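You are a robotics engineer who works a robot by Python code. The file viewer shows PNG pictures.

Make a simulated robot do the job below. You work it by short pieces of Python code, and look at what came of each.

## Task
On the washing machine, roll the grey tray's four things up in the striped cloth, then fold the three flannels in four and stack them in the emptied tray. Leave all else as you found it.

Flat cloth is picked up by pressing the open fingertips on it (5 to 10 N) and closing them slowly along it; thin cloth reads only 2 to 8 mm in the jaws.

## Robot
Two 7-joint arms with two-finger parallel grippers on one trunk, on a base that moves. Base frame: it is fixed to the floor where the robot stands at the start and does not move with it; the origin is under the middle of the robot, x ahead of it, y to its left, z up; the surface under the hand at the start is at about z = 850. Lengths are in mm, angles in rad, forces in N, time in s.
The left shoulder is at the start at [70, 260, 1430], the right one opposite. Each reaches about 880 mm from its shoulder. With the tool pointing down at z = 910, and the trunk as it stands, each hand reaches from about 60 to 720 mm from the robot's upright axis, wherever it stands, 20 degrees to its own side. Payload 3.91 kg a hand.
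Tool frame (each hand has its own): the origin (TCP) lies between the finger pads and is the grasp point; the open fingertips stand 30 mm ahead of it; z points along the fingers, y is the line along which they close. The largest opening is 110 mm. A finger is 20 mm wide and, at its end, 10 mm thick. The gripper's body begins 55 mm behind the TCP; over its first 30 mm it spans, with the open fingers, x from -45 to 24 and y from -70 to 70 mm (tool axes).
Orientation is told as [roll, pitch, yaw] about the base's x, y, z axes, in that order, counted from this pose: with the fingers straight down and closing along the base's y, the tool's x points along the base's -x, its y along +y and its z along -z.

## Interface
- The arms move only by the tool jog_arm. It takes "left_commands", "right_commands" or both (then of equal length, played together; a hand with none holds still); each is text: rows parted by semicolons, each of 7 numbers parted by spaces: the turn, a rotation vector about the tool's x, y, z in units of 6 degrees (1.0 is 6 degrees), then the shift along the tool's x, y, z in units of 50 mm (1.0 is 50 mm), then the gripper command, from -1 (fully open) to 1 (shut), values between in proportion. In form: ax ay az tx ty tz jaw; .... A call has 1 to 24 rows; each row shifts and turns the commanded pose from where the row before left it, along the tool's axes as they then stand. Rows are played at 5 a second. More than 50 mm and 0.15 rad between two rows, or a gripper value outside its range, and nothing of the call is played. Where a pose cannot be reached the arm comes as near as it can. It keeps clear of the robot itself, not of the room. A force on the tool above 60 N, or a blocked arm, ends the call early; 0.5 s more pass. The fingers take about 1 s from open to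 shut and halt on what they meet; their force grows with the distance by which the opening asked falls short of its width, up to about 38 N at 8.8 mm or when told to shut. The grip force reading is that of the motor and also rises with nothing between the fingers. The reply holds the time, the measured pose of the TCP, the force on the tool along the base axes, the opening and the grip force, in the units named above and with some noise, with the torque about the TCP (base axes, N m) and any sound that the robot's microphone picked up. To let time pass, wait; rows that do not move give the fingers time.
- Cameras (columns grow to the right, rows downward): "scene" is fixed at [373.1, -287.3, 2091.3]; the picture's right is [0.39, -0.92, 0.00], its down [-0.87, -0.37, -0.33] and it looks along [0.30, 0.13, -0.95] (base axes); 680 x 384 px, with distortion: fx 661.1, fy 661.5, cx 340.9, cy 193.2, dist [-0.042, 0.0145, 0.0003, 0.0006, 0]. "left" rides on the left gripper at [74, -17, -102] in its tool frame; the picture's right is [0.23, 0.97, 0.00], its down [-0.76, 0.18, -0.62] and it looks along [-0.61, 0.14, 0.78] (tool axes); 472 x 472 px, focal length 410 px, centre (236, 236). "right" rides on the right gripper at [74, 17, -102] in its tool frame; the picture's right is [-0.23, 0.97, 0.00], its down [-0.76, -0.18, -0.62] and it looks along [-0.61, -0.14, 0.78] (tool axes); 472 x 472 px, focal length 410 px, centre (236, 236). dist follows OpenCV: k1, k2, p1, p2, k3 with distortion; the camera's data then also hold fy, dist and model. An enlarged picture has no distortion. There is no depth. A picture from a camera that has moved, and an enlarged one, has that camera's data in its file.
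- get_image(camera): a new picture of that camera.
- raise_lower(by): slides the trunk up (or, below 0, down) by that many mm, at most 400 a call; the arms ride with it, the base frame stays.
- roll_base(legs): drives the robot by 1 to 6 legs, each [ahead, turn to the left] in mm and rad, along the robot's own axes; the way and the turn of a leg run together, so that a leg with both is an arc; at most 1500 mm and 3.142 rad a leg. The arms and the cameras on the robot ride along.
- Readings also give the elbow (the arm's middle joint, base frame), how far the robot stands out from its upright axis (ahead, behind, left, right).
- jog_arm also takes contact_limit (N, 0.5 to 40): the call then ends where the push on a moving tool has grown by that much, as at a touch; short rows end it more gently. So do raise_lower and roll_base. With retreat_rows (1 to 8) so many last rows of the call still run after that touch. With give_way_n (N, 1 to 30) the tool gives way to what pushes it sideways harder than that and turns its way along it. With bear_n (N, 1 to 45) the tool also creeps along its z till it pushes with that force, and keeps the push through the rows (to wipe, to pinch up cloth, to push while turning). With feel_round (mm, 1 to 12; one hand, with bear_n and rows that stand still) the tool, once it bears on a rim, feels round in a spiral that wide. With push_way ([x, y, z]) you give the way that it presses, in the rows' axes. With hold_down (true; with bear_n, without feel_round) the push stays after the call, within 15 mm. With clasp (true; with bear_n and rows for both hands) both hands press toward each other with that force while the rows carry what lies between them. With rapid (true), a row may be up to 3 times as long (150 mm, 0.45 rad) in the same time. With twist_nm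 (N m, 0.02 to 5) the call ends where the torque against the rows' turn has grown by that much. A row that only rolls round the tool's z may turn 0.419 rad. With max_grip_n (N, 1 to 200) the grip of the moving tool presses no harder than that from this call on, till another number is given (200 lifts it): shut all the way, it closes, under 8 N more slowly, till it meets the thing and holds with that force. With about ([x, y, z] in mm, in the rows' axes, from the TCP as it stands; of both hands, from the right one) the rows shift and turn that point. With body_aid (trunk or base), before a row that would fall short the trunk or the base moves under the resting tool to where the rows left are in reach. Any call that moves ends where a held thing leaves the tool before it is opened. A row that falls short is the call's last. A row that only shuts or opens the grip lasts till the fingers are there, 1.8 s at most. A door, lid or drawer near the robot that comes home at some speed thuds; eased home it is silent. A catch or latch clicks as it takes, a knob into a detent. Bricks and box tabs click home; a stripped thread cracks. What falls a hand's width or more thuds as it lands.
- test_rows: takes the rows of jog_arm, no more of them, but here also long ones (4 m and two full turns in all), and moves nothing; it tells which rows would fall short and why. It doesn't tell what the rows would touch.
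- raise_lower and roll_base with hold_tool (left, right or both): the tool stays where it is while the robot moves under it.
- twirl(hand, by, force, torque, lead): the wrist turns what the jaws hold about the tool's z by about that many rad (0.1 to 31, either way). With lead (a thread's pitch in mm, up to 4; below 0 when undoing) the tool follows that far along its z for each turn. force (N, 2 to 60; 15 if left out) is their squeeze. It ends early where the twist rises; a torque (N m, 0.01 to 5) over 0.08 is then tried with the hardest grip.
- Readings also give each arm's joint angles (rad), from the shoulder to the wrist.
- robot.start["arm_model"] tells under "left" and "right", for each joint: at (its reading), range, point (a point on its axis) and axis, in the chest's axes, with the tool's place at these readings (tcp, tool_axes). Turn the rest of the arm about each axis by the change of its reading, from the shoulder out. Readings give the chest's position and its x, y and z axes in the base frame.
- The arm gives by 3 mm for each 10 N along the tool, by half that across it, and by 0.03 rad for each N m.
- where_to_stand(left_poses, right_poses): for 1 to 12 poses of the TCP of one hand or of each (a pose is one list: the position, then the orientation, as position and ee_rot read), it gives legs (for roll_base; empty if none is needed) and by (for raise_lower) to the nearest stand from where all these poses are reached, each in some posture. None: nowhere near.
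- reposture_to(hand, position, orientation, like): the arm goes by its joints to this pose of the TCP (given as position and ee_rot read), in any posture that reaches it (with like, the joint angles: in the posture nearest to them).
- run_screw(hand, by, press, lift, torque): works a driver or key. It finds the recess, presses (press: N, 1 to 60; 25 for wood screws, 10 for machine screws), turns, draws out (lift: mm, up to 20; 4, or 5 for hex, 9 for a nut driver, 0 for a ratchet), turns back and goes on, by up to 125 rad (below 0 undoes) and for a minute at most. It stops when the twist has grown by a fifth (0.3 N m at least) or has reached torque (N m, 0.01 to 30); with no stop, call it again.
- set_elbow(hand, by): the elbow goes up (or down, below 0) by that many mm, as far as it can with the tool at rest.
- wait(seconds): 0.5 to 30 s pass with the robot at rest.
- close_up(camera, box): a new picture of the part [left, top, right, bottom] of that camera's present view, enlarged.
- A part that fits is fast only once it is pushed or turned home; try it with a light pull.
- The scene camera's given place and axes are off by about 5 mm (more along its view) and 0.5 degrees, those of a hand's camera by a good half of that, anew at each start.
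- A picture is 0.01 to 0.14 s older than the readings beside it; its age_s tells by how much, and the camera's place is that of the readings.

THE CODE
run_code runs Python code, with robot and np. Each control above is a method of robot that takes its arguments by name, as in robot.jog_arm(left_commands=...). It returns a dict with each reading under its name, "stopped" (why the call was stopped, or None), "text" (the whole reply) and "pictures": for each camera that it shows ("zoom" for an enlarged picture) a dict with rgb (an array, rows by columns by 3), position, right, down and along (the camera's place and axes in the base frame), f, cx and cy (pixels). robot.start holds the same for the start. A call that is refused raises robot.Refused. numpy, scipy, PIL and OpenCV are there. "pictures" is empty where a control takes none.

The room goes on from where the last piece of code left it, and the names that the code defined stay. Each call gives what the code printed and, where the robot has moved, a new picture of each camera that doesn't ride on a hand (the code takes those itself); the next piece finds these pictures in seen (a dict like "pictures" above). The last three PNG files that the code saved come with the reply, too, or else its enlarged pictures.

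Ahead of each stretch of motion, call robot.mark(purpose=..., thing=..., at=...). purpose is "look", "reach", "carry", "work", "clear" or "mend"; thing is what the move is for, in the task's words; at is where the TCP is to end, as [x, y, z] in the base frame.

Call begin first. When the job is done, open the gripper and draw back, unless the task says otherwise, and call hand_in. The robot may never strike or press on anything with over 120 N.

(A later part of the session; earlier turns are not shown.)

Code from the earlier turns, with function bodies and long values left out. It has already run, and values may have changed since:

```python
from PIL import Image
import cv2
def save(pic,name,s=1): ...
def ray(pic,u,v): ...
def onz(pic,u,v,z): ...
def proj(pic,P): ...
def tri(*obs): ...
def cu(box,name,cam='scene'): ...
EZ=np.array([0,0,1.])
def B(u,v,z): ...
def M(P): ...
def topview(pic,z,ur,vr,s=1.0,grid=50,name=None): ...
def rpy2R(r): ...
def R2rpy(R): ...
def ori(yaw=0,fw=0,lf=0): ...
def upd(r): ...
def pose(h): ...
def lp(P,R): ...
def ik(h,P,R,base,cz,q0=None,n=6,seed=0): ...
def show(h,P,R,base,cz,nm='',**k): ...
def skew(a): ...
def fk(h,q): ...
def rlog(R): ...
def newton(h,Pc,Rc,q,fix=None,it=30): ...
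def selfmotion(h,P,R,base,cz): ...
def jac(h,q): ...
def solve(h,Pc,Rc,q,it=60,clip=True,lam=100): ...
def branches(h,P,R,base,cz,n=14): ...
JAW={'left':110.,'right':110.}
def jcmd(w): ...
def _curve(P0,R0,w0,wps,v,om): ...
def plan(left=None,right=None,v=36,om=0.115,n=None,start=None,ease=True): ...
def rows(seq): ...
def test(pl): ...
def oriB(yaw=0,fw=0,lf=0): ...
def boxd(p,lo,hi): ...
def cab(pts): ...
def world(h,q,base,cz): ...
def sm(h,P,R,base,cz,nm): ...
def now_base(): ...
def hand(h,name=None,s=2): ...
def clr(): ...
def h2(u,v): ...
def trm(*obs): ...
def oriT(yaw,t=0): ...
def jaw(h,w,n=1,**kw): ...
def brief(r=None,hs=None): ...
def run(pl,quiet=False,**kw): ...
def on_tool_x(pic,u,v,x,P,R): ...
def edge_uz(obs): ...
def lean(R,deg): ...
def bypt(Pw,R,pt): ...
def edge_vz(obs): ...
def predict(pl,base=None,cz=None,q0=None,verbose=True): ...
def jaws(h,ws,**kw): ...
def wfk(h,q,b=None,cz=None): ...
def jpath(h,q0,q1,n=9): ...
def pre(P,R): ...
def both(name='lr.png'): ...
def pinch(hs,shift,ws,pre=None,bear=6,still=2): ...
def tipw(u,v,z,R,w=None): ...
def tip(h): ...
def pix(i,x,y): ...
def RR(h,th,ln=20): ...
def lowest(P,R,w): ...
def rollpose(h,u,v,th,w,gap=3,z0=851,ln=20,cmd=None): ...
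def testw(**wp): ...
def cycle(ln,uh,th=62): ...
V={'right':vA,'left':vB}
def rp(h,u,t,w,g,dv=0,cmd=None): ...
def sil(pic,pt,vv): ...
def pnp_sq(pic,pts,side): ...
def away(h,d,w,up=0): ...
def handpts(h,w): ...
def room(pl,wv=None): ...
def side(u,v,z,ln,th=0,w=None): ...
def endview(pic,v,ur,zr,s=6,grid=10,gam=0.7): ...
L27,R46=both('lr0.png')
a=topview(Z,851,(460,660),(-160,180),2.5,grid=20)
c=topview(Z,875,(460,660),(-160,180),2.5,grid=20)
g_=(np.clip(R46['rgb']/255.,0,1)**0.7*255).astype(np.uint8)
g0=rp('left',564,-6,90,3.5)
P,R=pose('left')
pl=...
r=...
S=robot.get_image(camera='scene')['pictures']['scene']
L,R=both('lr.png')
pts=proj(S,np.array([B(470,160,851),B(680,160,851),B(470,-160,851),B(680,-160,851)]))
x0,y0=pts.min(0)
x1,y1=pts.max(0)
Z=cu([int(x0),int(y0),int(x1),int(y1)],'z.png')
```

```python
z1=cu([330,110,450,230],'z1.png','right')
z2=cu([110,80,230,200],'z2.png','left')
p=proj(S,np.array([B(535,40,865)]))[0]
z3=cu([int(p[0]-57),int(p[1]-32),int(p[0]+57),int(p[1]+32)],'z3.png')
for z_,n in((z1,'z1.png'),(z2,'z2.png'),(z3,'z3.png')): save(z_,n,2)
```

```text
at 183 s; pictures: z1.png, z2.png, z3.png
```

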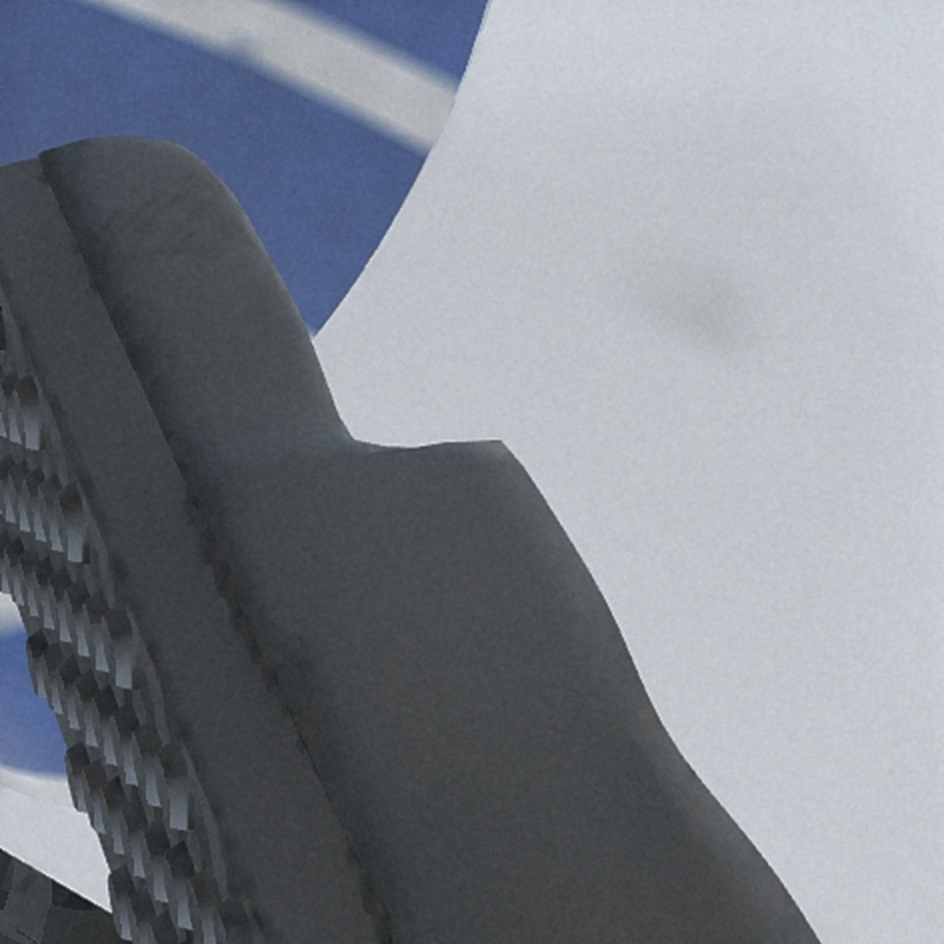

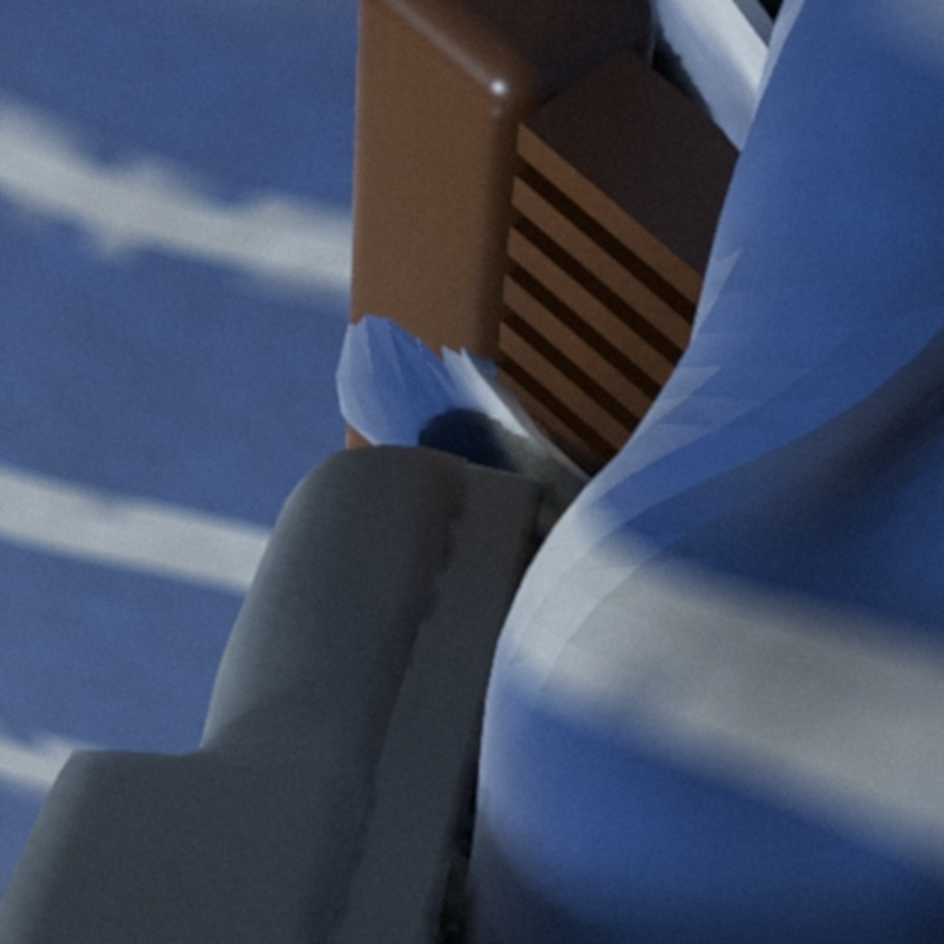

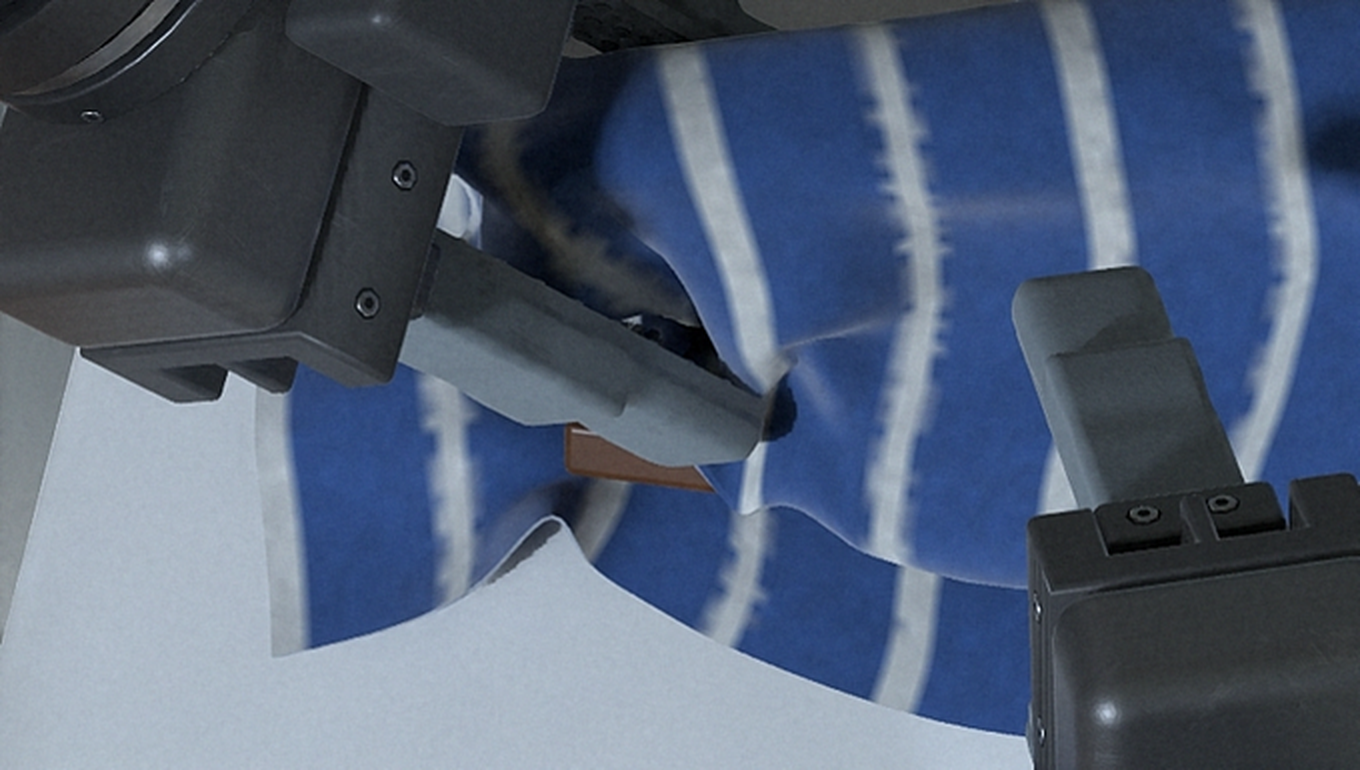

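```python
L,R=both('lr.png')
Z=cu([int(x0),int(y0),int(x1),int(y1)],'z.png'); save(Z,'z.png',2)
r=upd(robot.wait(seconds=0.5)); print(r['text'])
Z2=cu([int(x0),int(y0),int(x1),int(y1)],'z2.png'); save(Z2,'z2.png',2)
```

```text
clock: 187.6
left_position: [531.4, 202.2, 894.2]
left_ee_rot: [-0.131, -0.492, -1.227]
left_ft_force: [0.3, -0.4, 7.9]
left_mean force: [0.3, -0.29, 7.88]
left_wrist_torque: [-0.02, 0.27, -0.11]
left_grip_width: 46.4
left_grasp_force: 5.7
left_joint angles: [1.735, 0.237, -2.194, 1.452, -0.527, 0.464, 1.412]
left_elbow: [329.0, 438.0, 1241.0]
right_position: [497.4, 82.5, 944.7]
right_ee_rot: [-0.853, -0.339, 2.211]
right_ft_force: [-0.1, 0.2, 0.2]
right_mean force: [-0.14, 0.16, 0.19]
right_wrist_torque: [0.0, 0.07, -0.07]
right_grip_width: 64.7
right_grasp_force: 0.1
right_joint angles: [1.742, 0.44, -2.176, 2.257, -0.393, -0.934, 1.134]
right_elbow: [518.0, -260.0, 1241.0]
trunk travel left (down, up): [-708.0, 232.0]
robot x, y, heading: [2.0, -2.1, 0.295]
stands out: [640.0, 280.0, 400.0, 470.0]
chest position: [-0.8, -0.4, 1198.5]
chest axes: [[0.9575, 0.2886, 0.0006], [-0.2886, 0.9575, 0.0001], [-0.0005, -0.0002, 1.0]]
at 188 s; pictures: scene, lr.png, z.png, z2.png
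```

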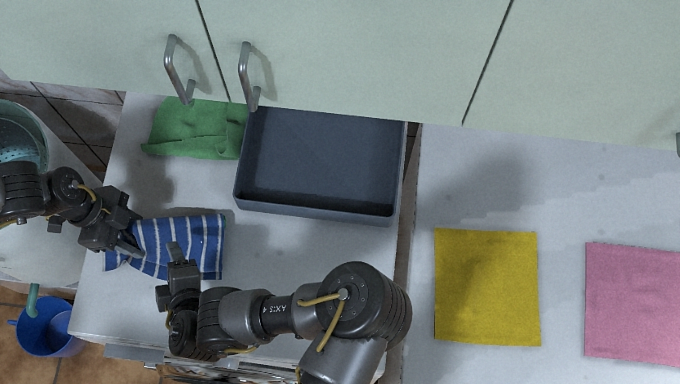

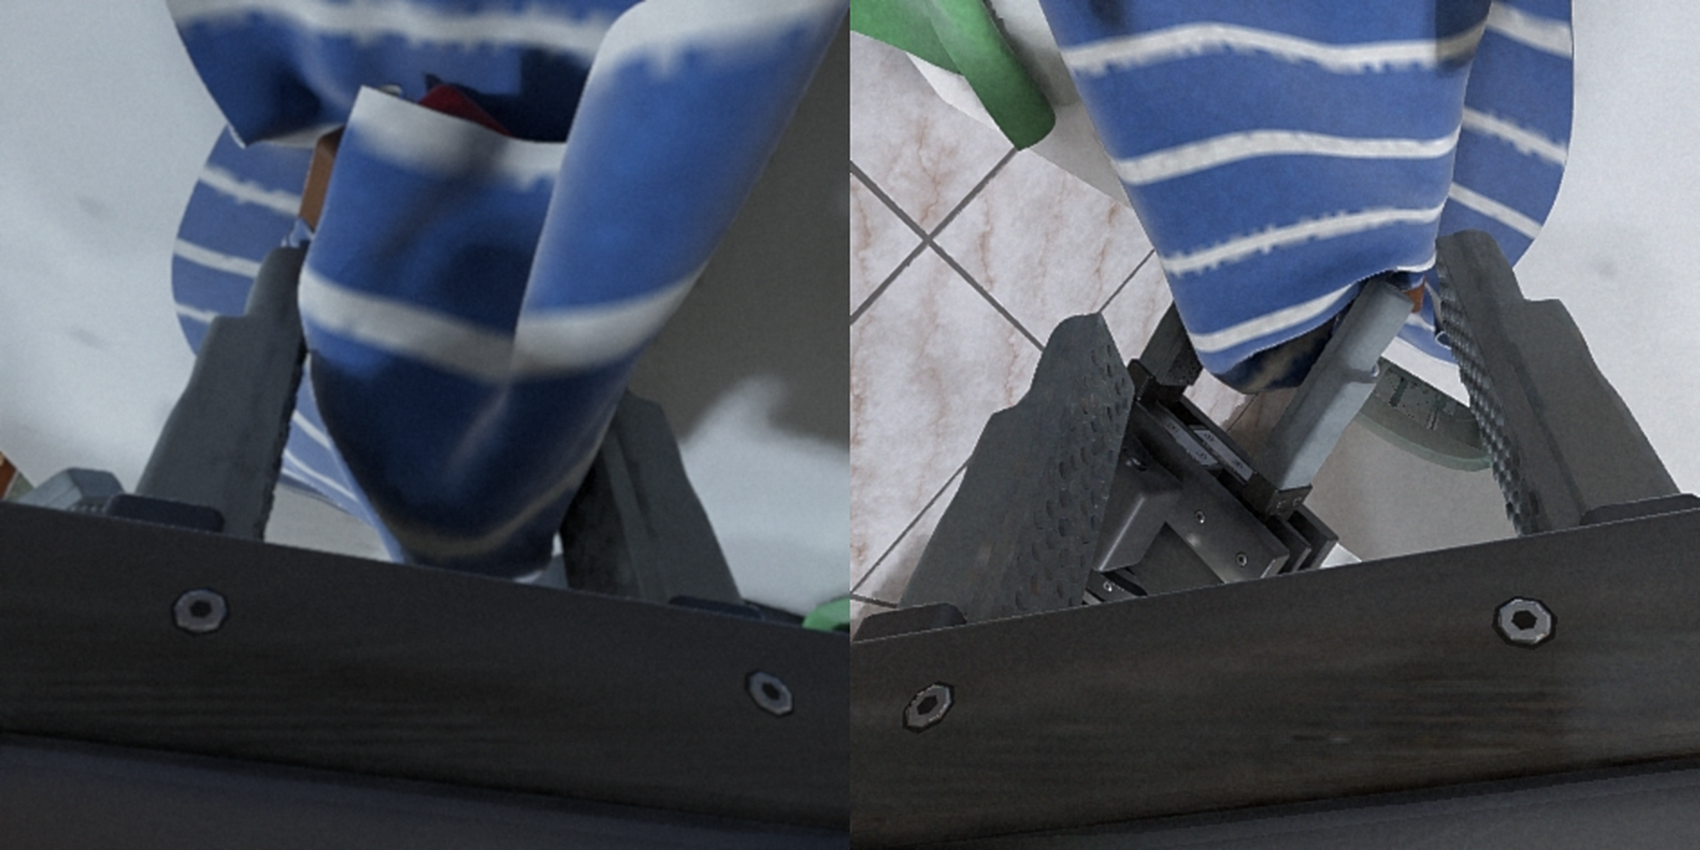

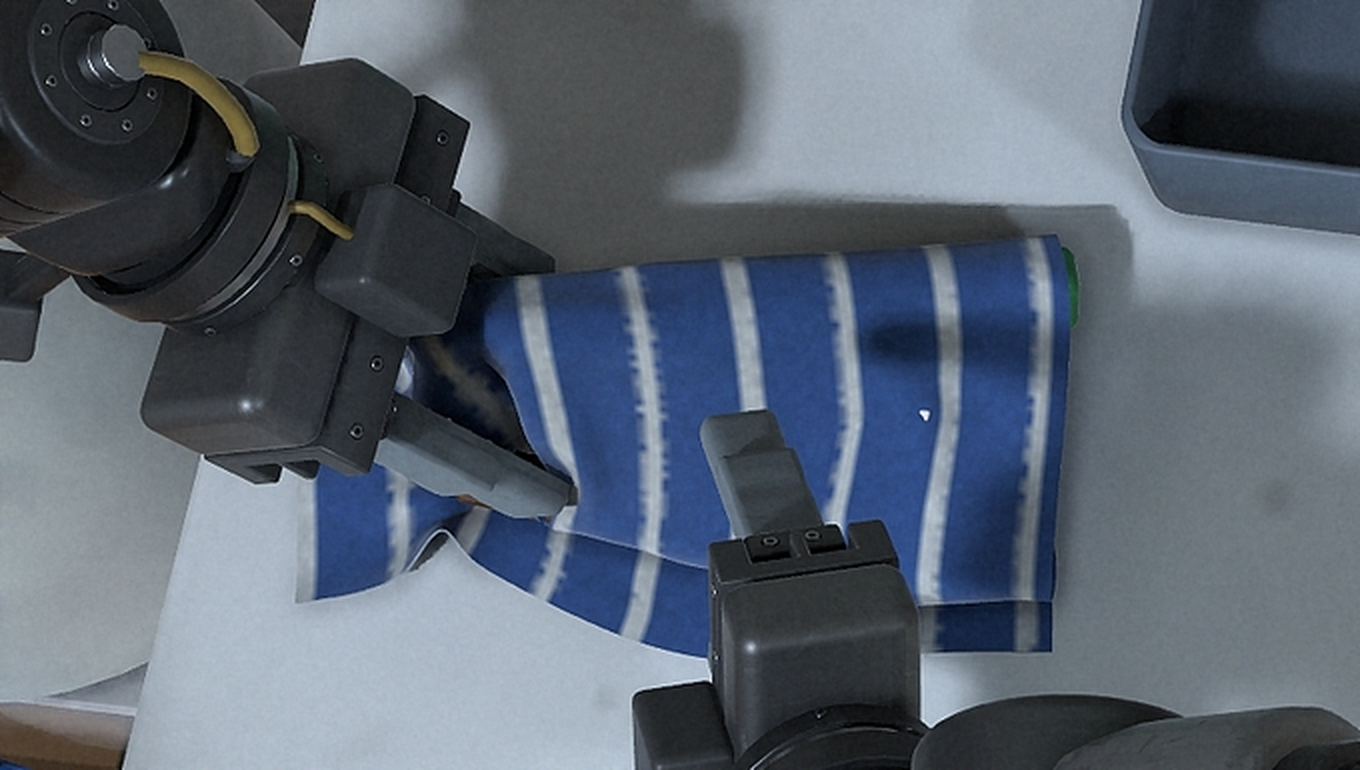

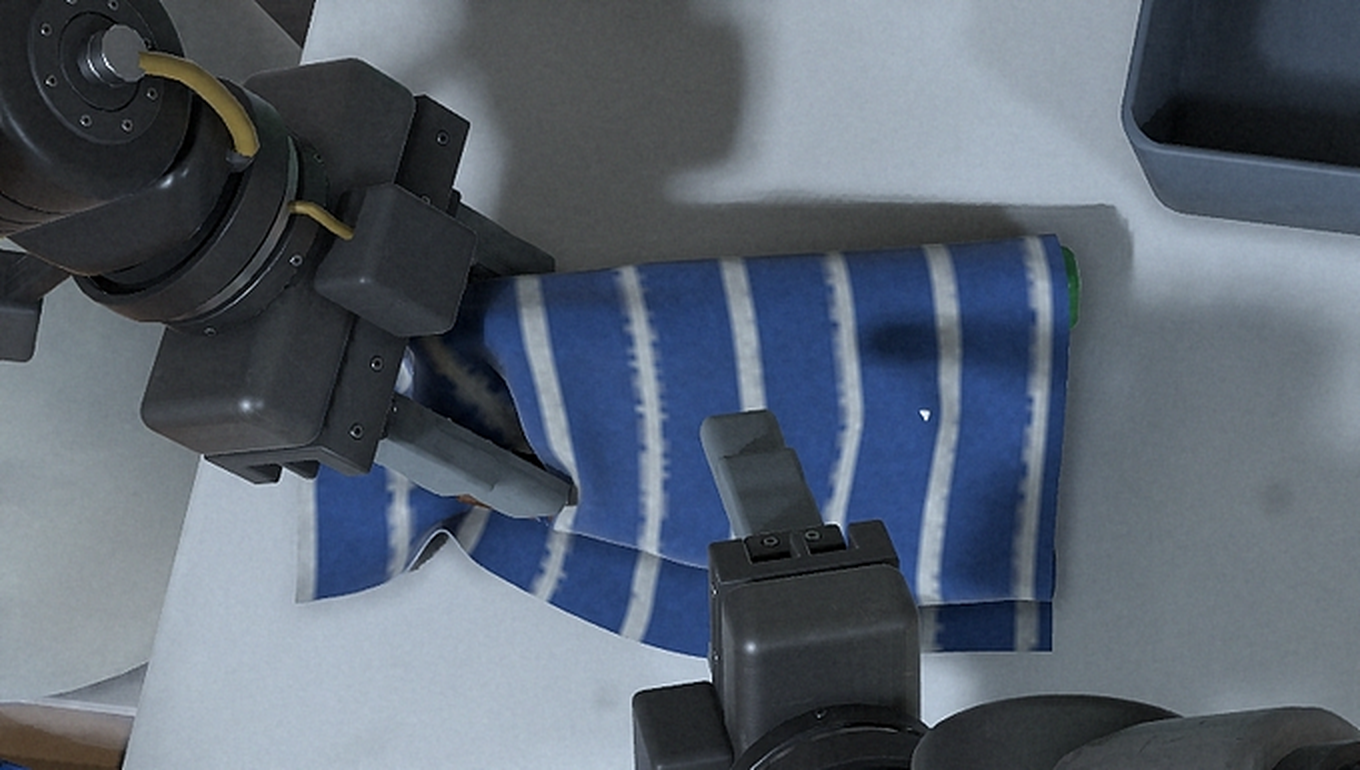

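```python
P,R_=pose('left')
tgt=P-75*R_[:,2]+10*EZ
robot.mark(purpose='mend',thing='striped cloth',at=tgt.tolist())
JAW['left']=47
pl=plan(left=[(P-5*R_[:,2],R_,55),(P-22*R_[:,2],R_,60),(tgt,R_,60)],v=22)
print(len(pl['left']))
r=run(pl,max_grip_n=200)
L,R=both('lr.png')
Z=cu([int(x0),int(y0),int(x1),int(y1)],'z.png'); save(Z,'z.png',2)
```

```text
7
t=189.3 stopped=None
 l uvz [574.1  82.  966.7] z^ [-0.09, -0.47, -0.88] yaw -90 w 59.7 gf 0.0 F [ 0.6 -0.2  0.3] elbow [ 420.7  362.  1294. ] q [1.88, 0.33, -2.18, 1.52, -0.58, 0.56, 1.42]
 r uvz [501.5 -59.3 944.4] z^ [0.63, 0.47, -0.62] yaw 90 w 64.7 gf 0.0 F [-0.3  0.2  0.2] elbow [ 425.2 -393.2 1241. ] q [1.74, 0.44, -2.18, 2.26, -0.39, -0.93, 1.13]
 base [2.0, -2.1, 0.295] chest z 1199 cab {'left': 172, 'right': 235}
at 190 s; pictures: scene, lr.png, z.png
```

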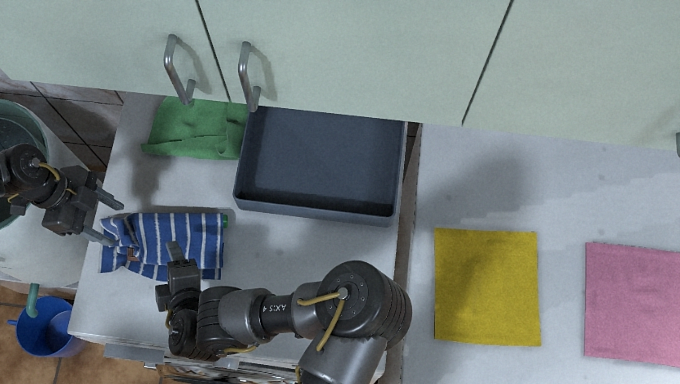

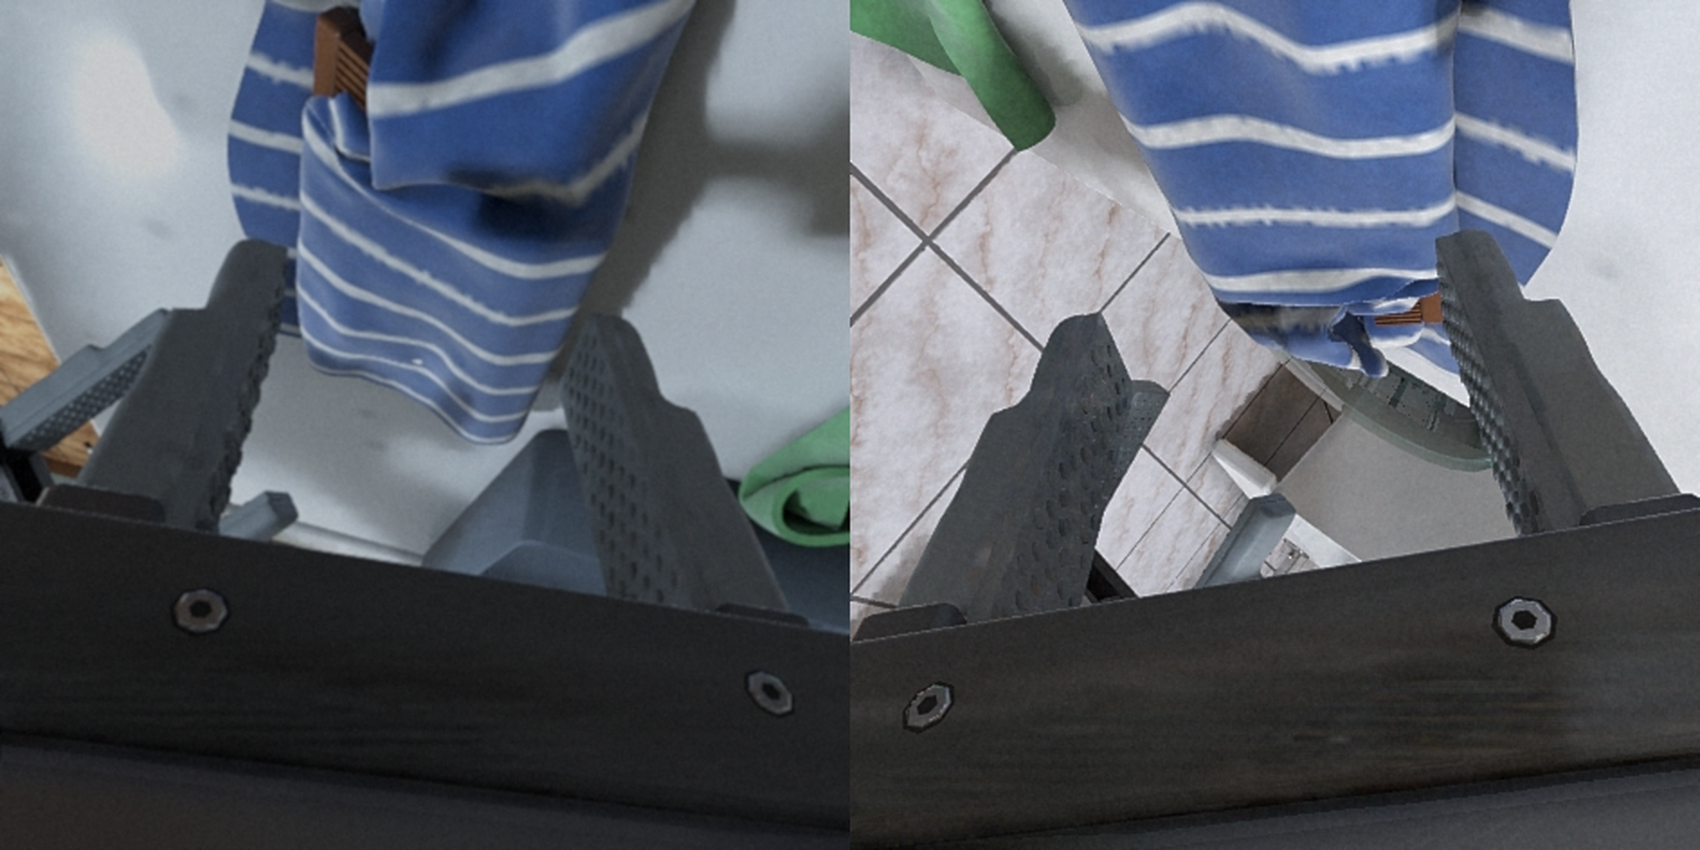

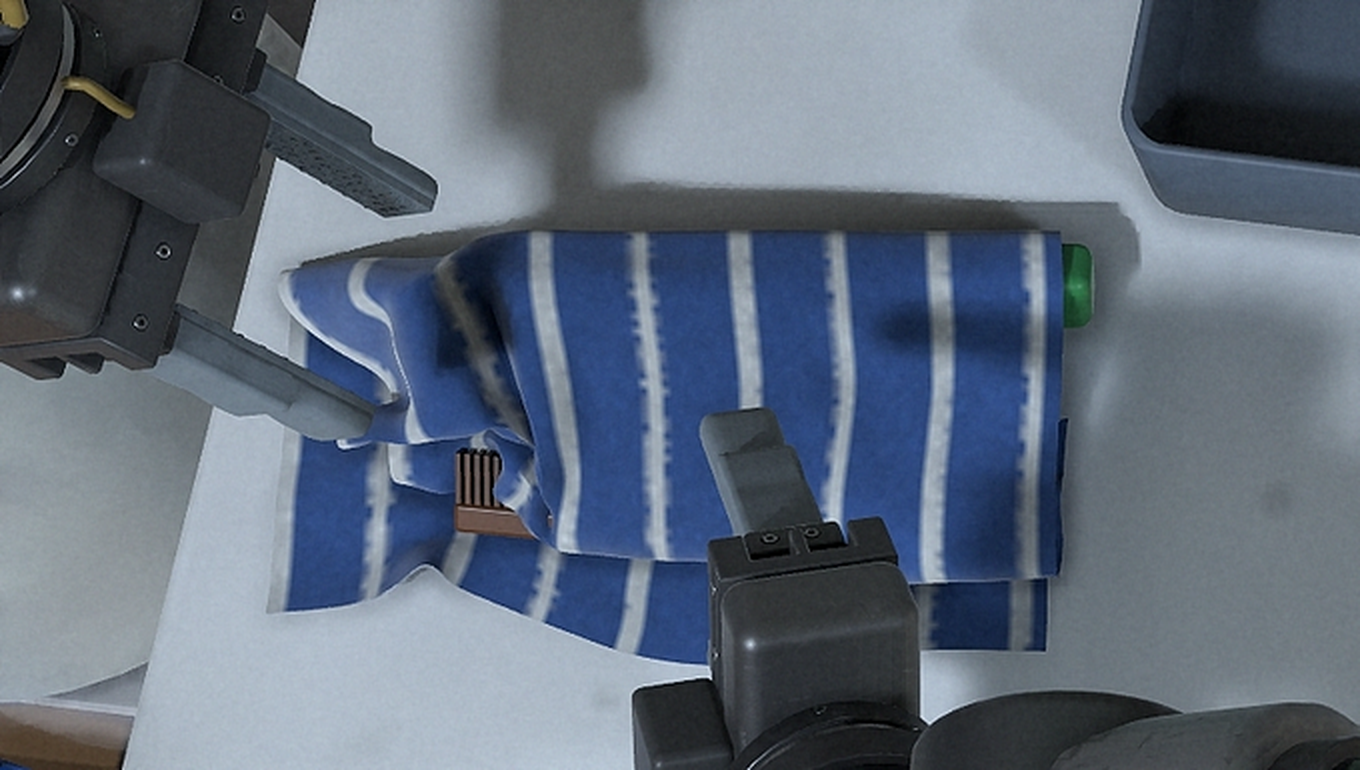

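```python
p=proj(S,np.array([B(550,60,865)]))[0]
z3=cu([int(p[0]-48),int(p[1]-27),int(p[0]+48),int(p[1]+27)],'z3.png'); save(z3,'z3.png',2)
z2=cu([130,0,290,160],'z2.png','left'); save(z2,'z2.png',2)
z1=cu([230,130,350,250],'z1.png','right'); save(z1,'z1.png',2)
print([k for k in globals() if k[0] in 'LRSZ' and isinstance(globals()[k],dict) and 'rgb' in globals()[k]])
```

```text
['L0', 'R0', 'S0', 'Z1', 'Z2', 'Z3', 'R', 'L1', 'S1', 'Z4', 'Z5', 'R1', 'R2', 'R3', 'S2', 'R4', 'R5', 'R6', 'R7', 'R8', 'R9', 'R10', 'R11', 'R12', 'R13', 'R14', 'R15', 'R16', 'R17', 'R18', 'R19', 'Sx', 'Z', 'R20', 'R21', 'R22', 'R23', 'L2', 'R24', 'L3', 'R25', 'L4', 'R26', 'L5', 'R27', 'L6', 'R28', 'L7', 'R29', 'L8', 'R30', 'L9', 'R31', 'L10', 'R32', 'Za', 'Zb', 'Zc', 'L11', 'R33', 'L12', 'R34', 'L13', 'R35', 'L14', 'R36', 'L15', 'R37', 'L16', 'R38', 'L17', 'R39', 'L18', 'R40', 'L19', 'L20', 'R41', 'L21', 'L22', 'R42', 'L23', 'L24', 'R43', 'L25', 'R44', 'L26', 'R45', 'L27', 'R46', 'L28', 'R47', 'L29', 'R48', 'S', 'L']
at 192 s; pictures: z3.png, z2.png, z1.png
```

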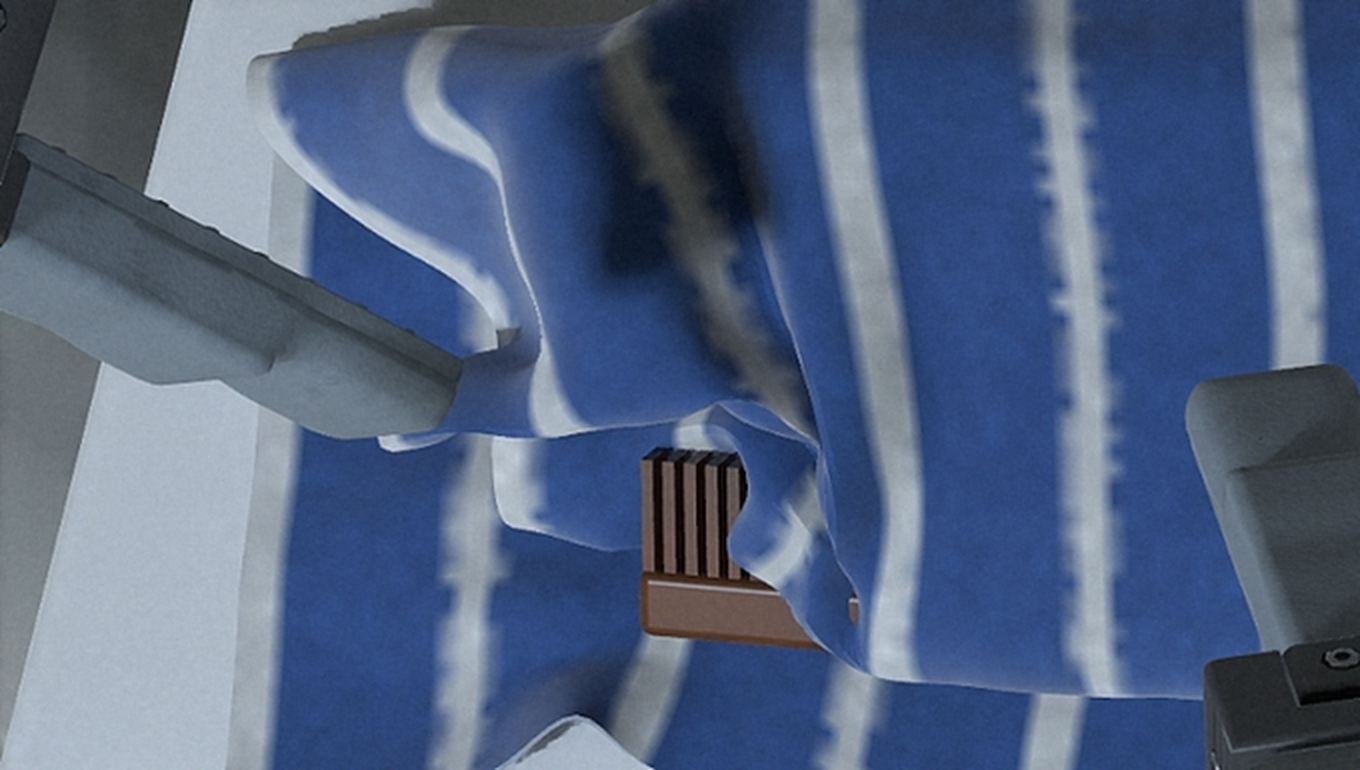

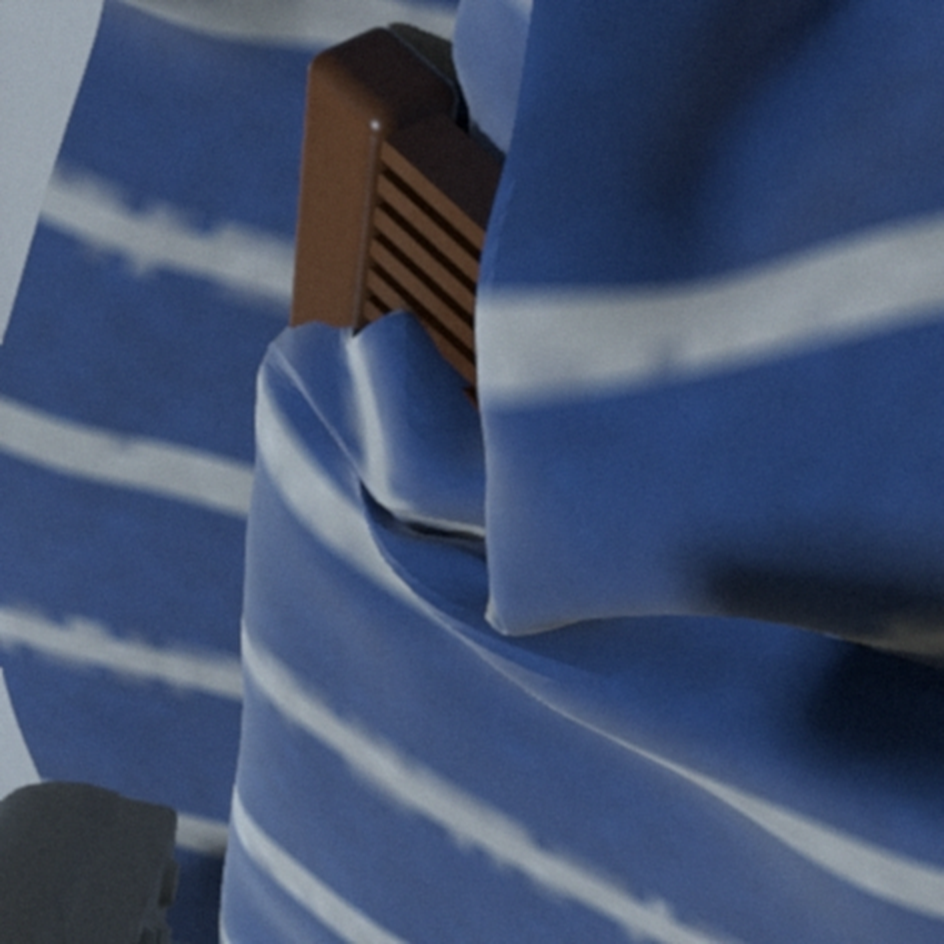

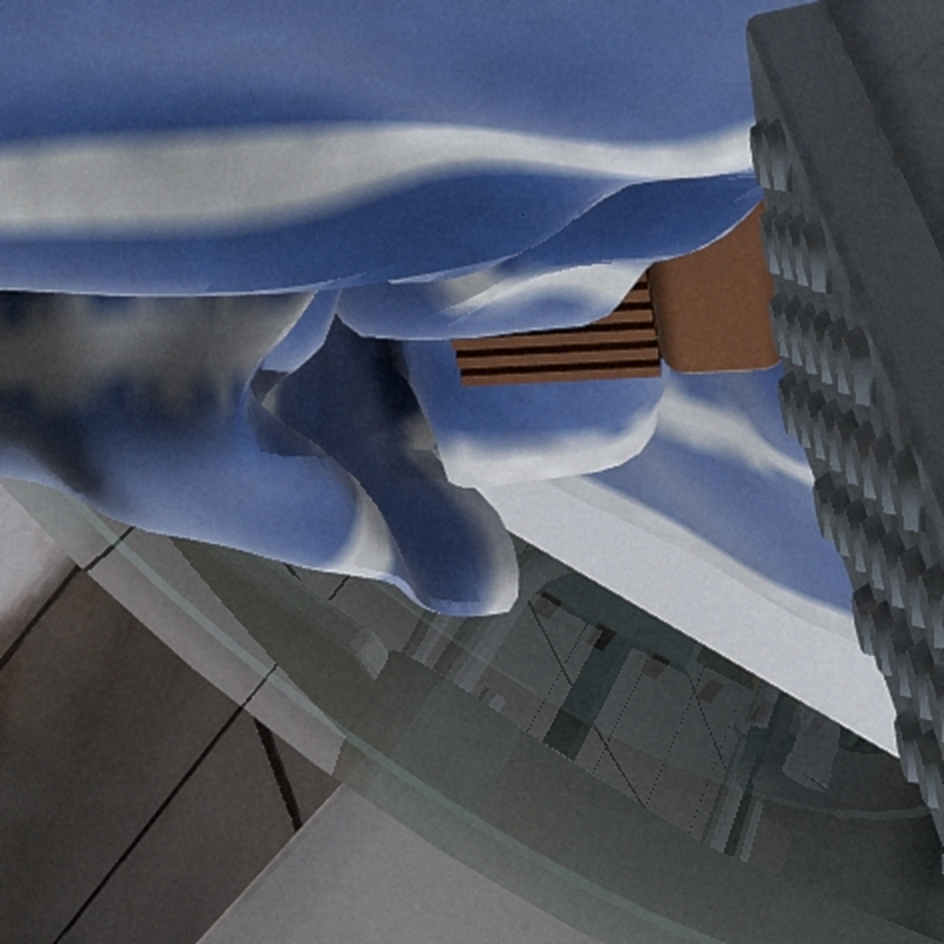

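```python
def sheet(names,name,cols=4,s=1):
    ims=[]
    for n in names:
        im=np.ascontiguousarray(globals()[n]['rgb']).astype(np.uint8).copy(); im=cv2.resize(im,(472,472)) if im.shape[0]!=472 else im
        cv2.putText(im,n,(5,460),0,0.8,(255,255,0),2); ims.append(im)
    while len(ims)%cols: ims.append(np.zeros_like(ims[0]))
    Image.fromarray(np.vstack([np.hstack(ims[i:i+cols]) for i in range(0,len(ims),cols)])).save(name)
sheet(['R%d'%i for i in range(1,13)],'a.png')
sheet(['R%d'%i for i in range(13,25)],'b.png')
sheet(['R25','L3','R26','L4','R27','L5','R28','L6','R29','L7','R30','L8'],'c.png')
```

```text
at 192 s; pictures: a.png, b.png, c.png
```

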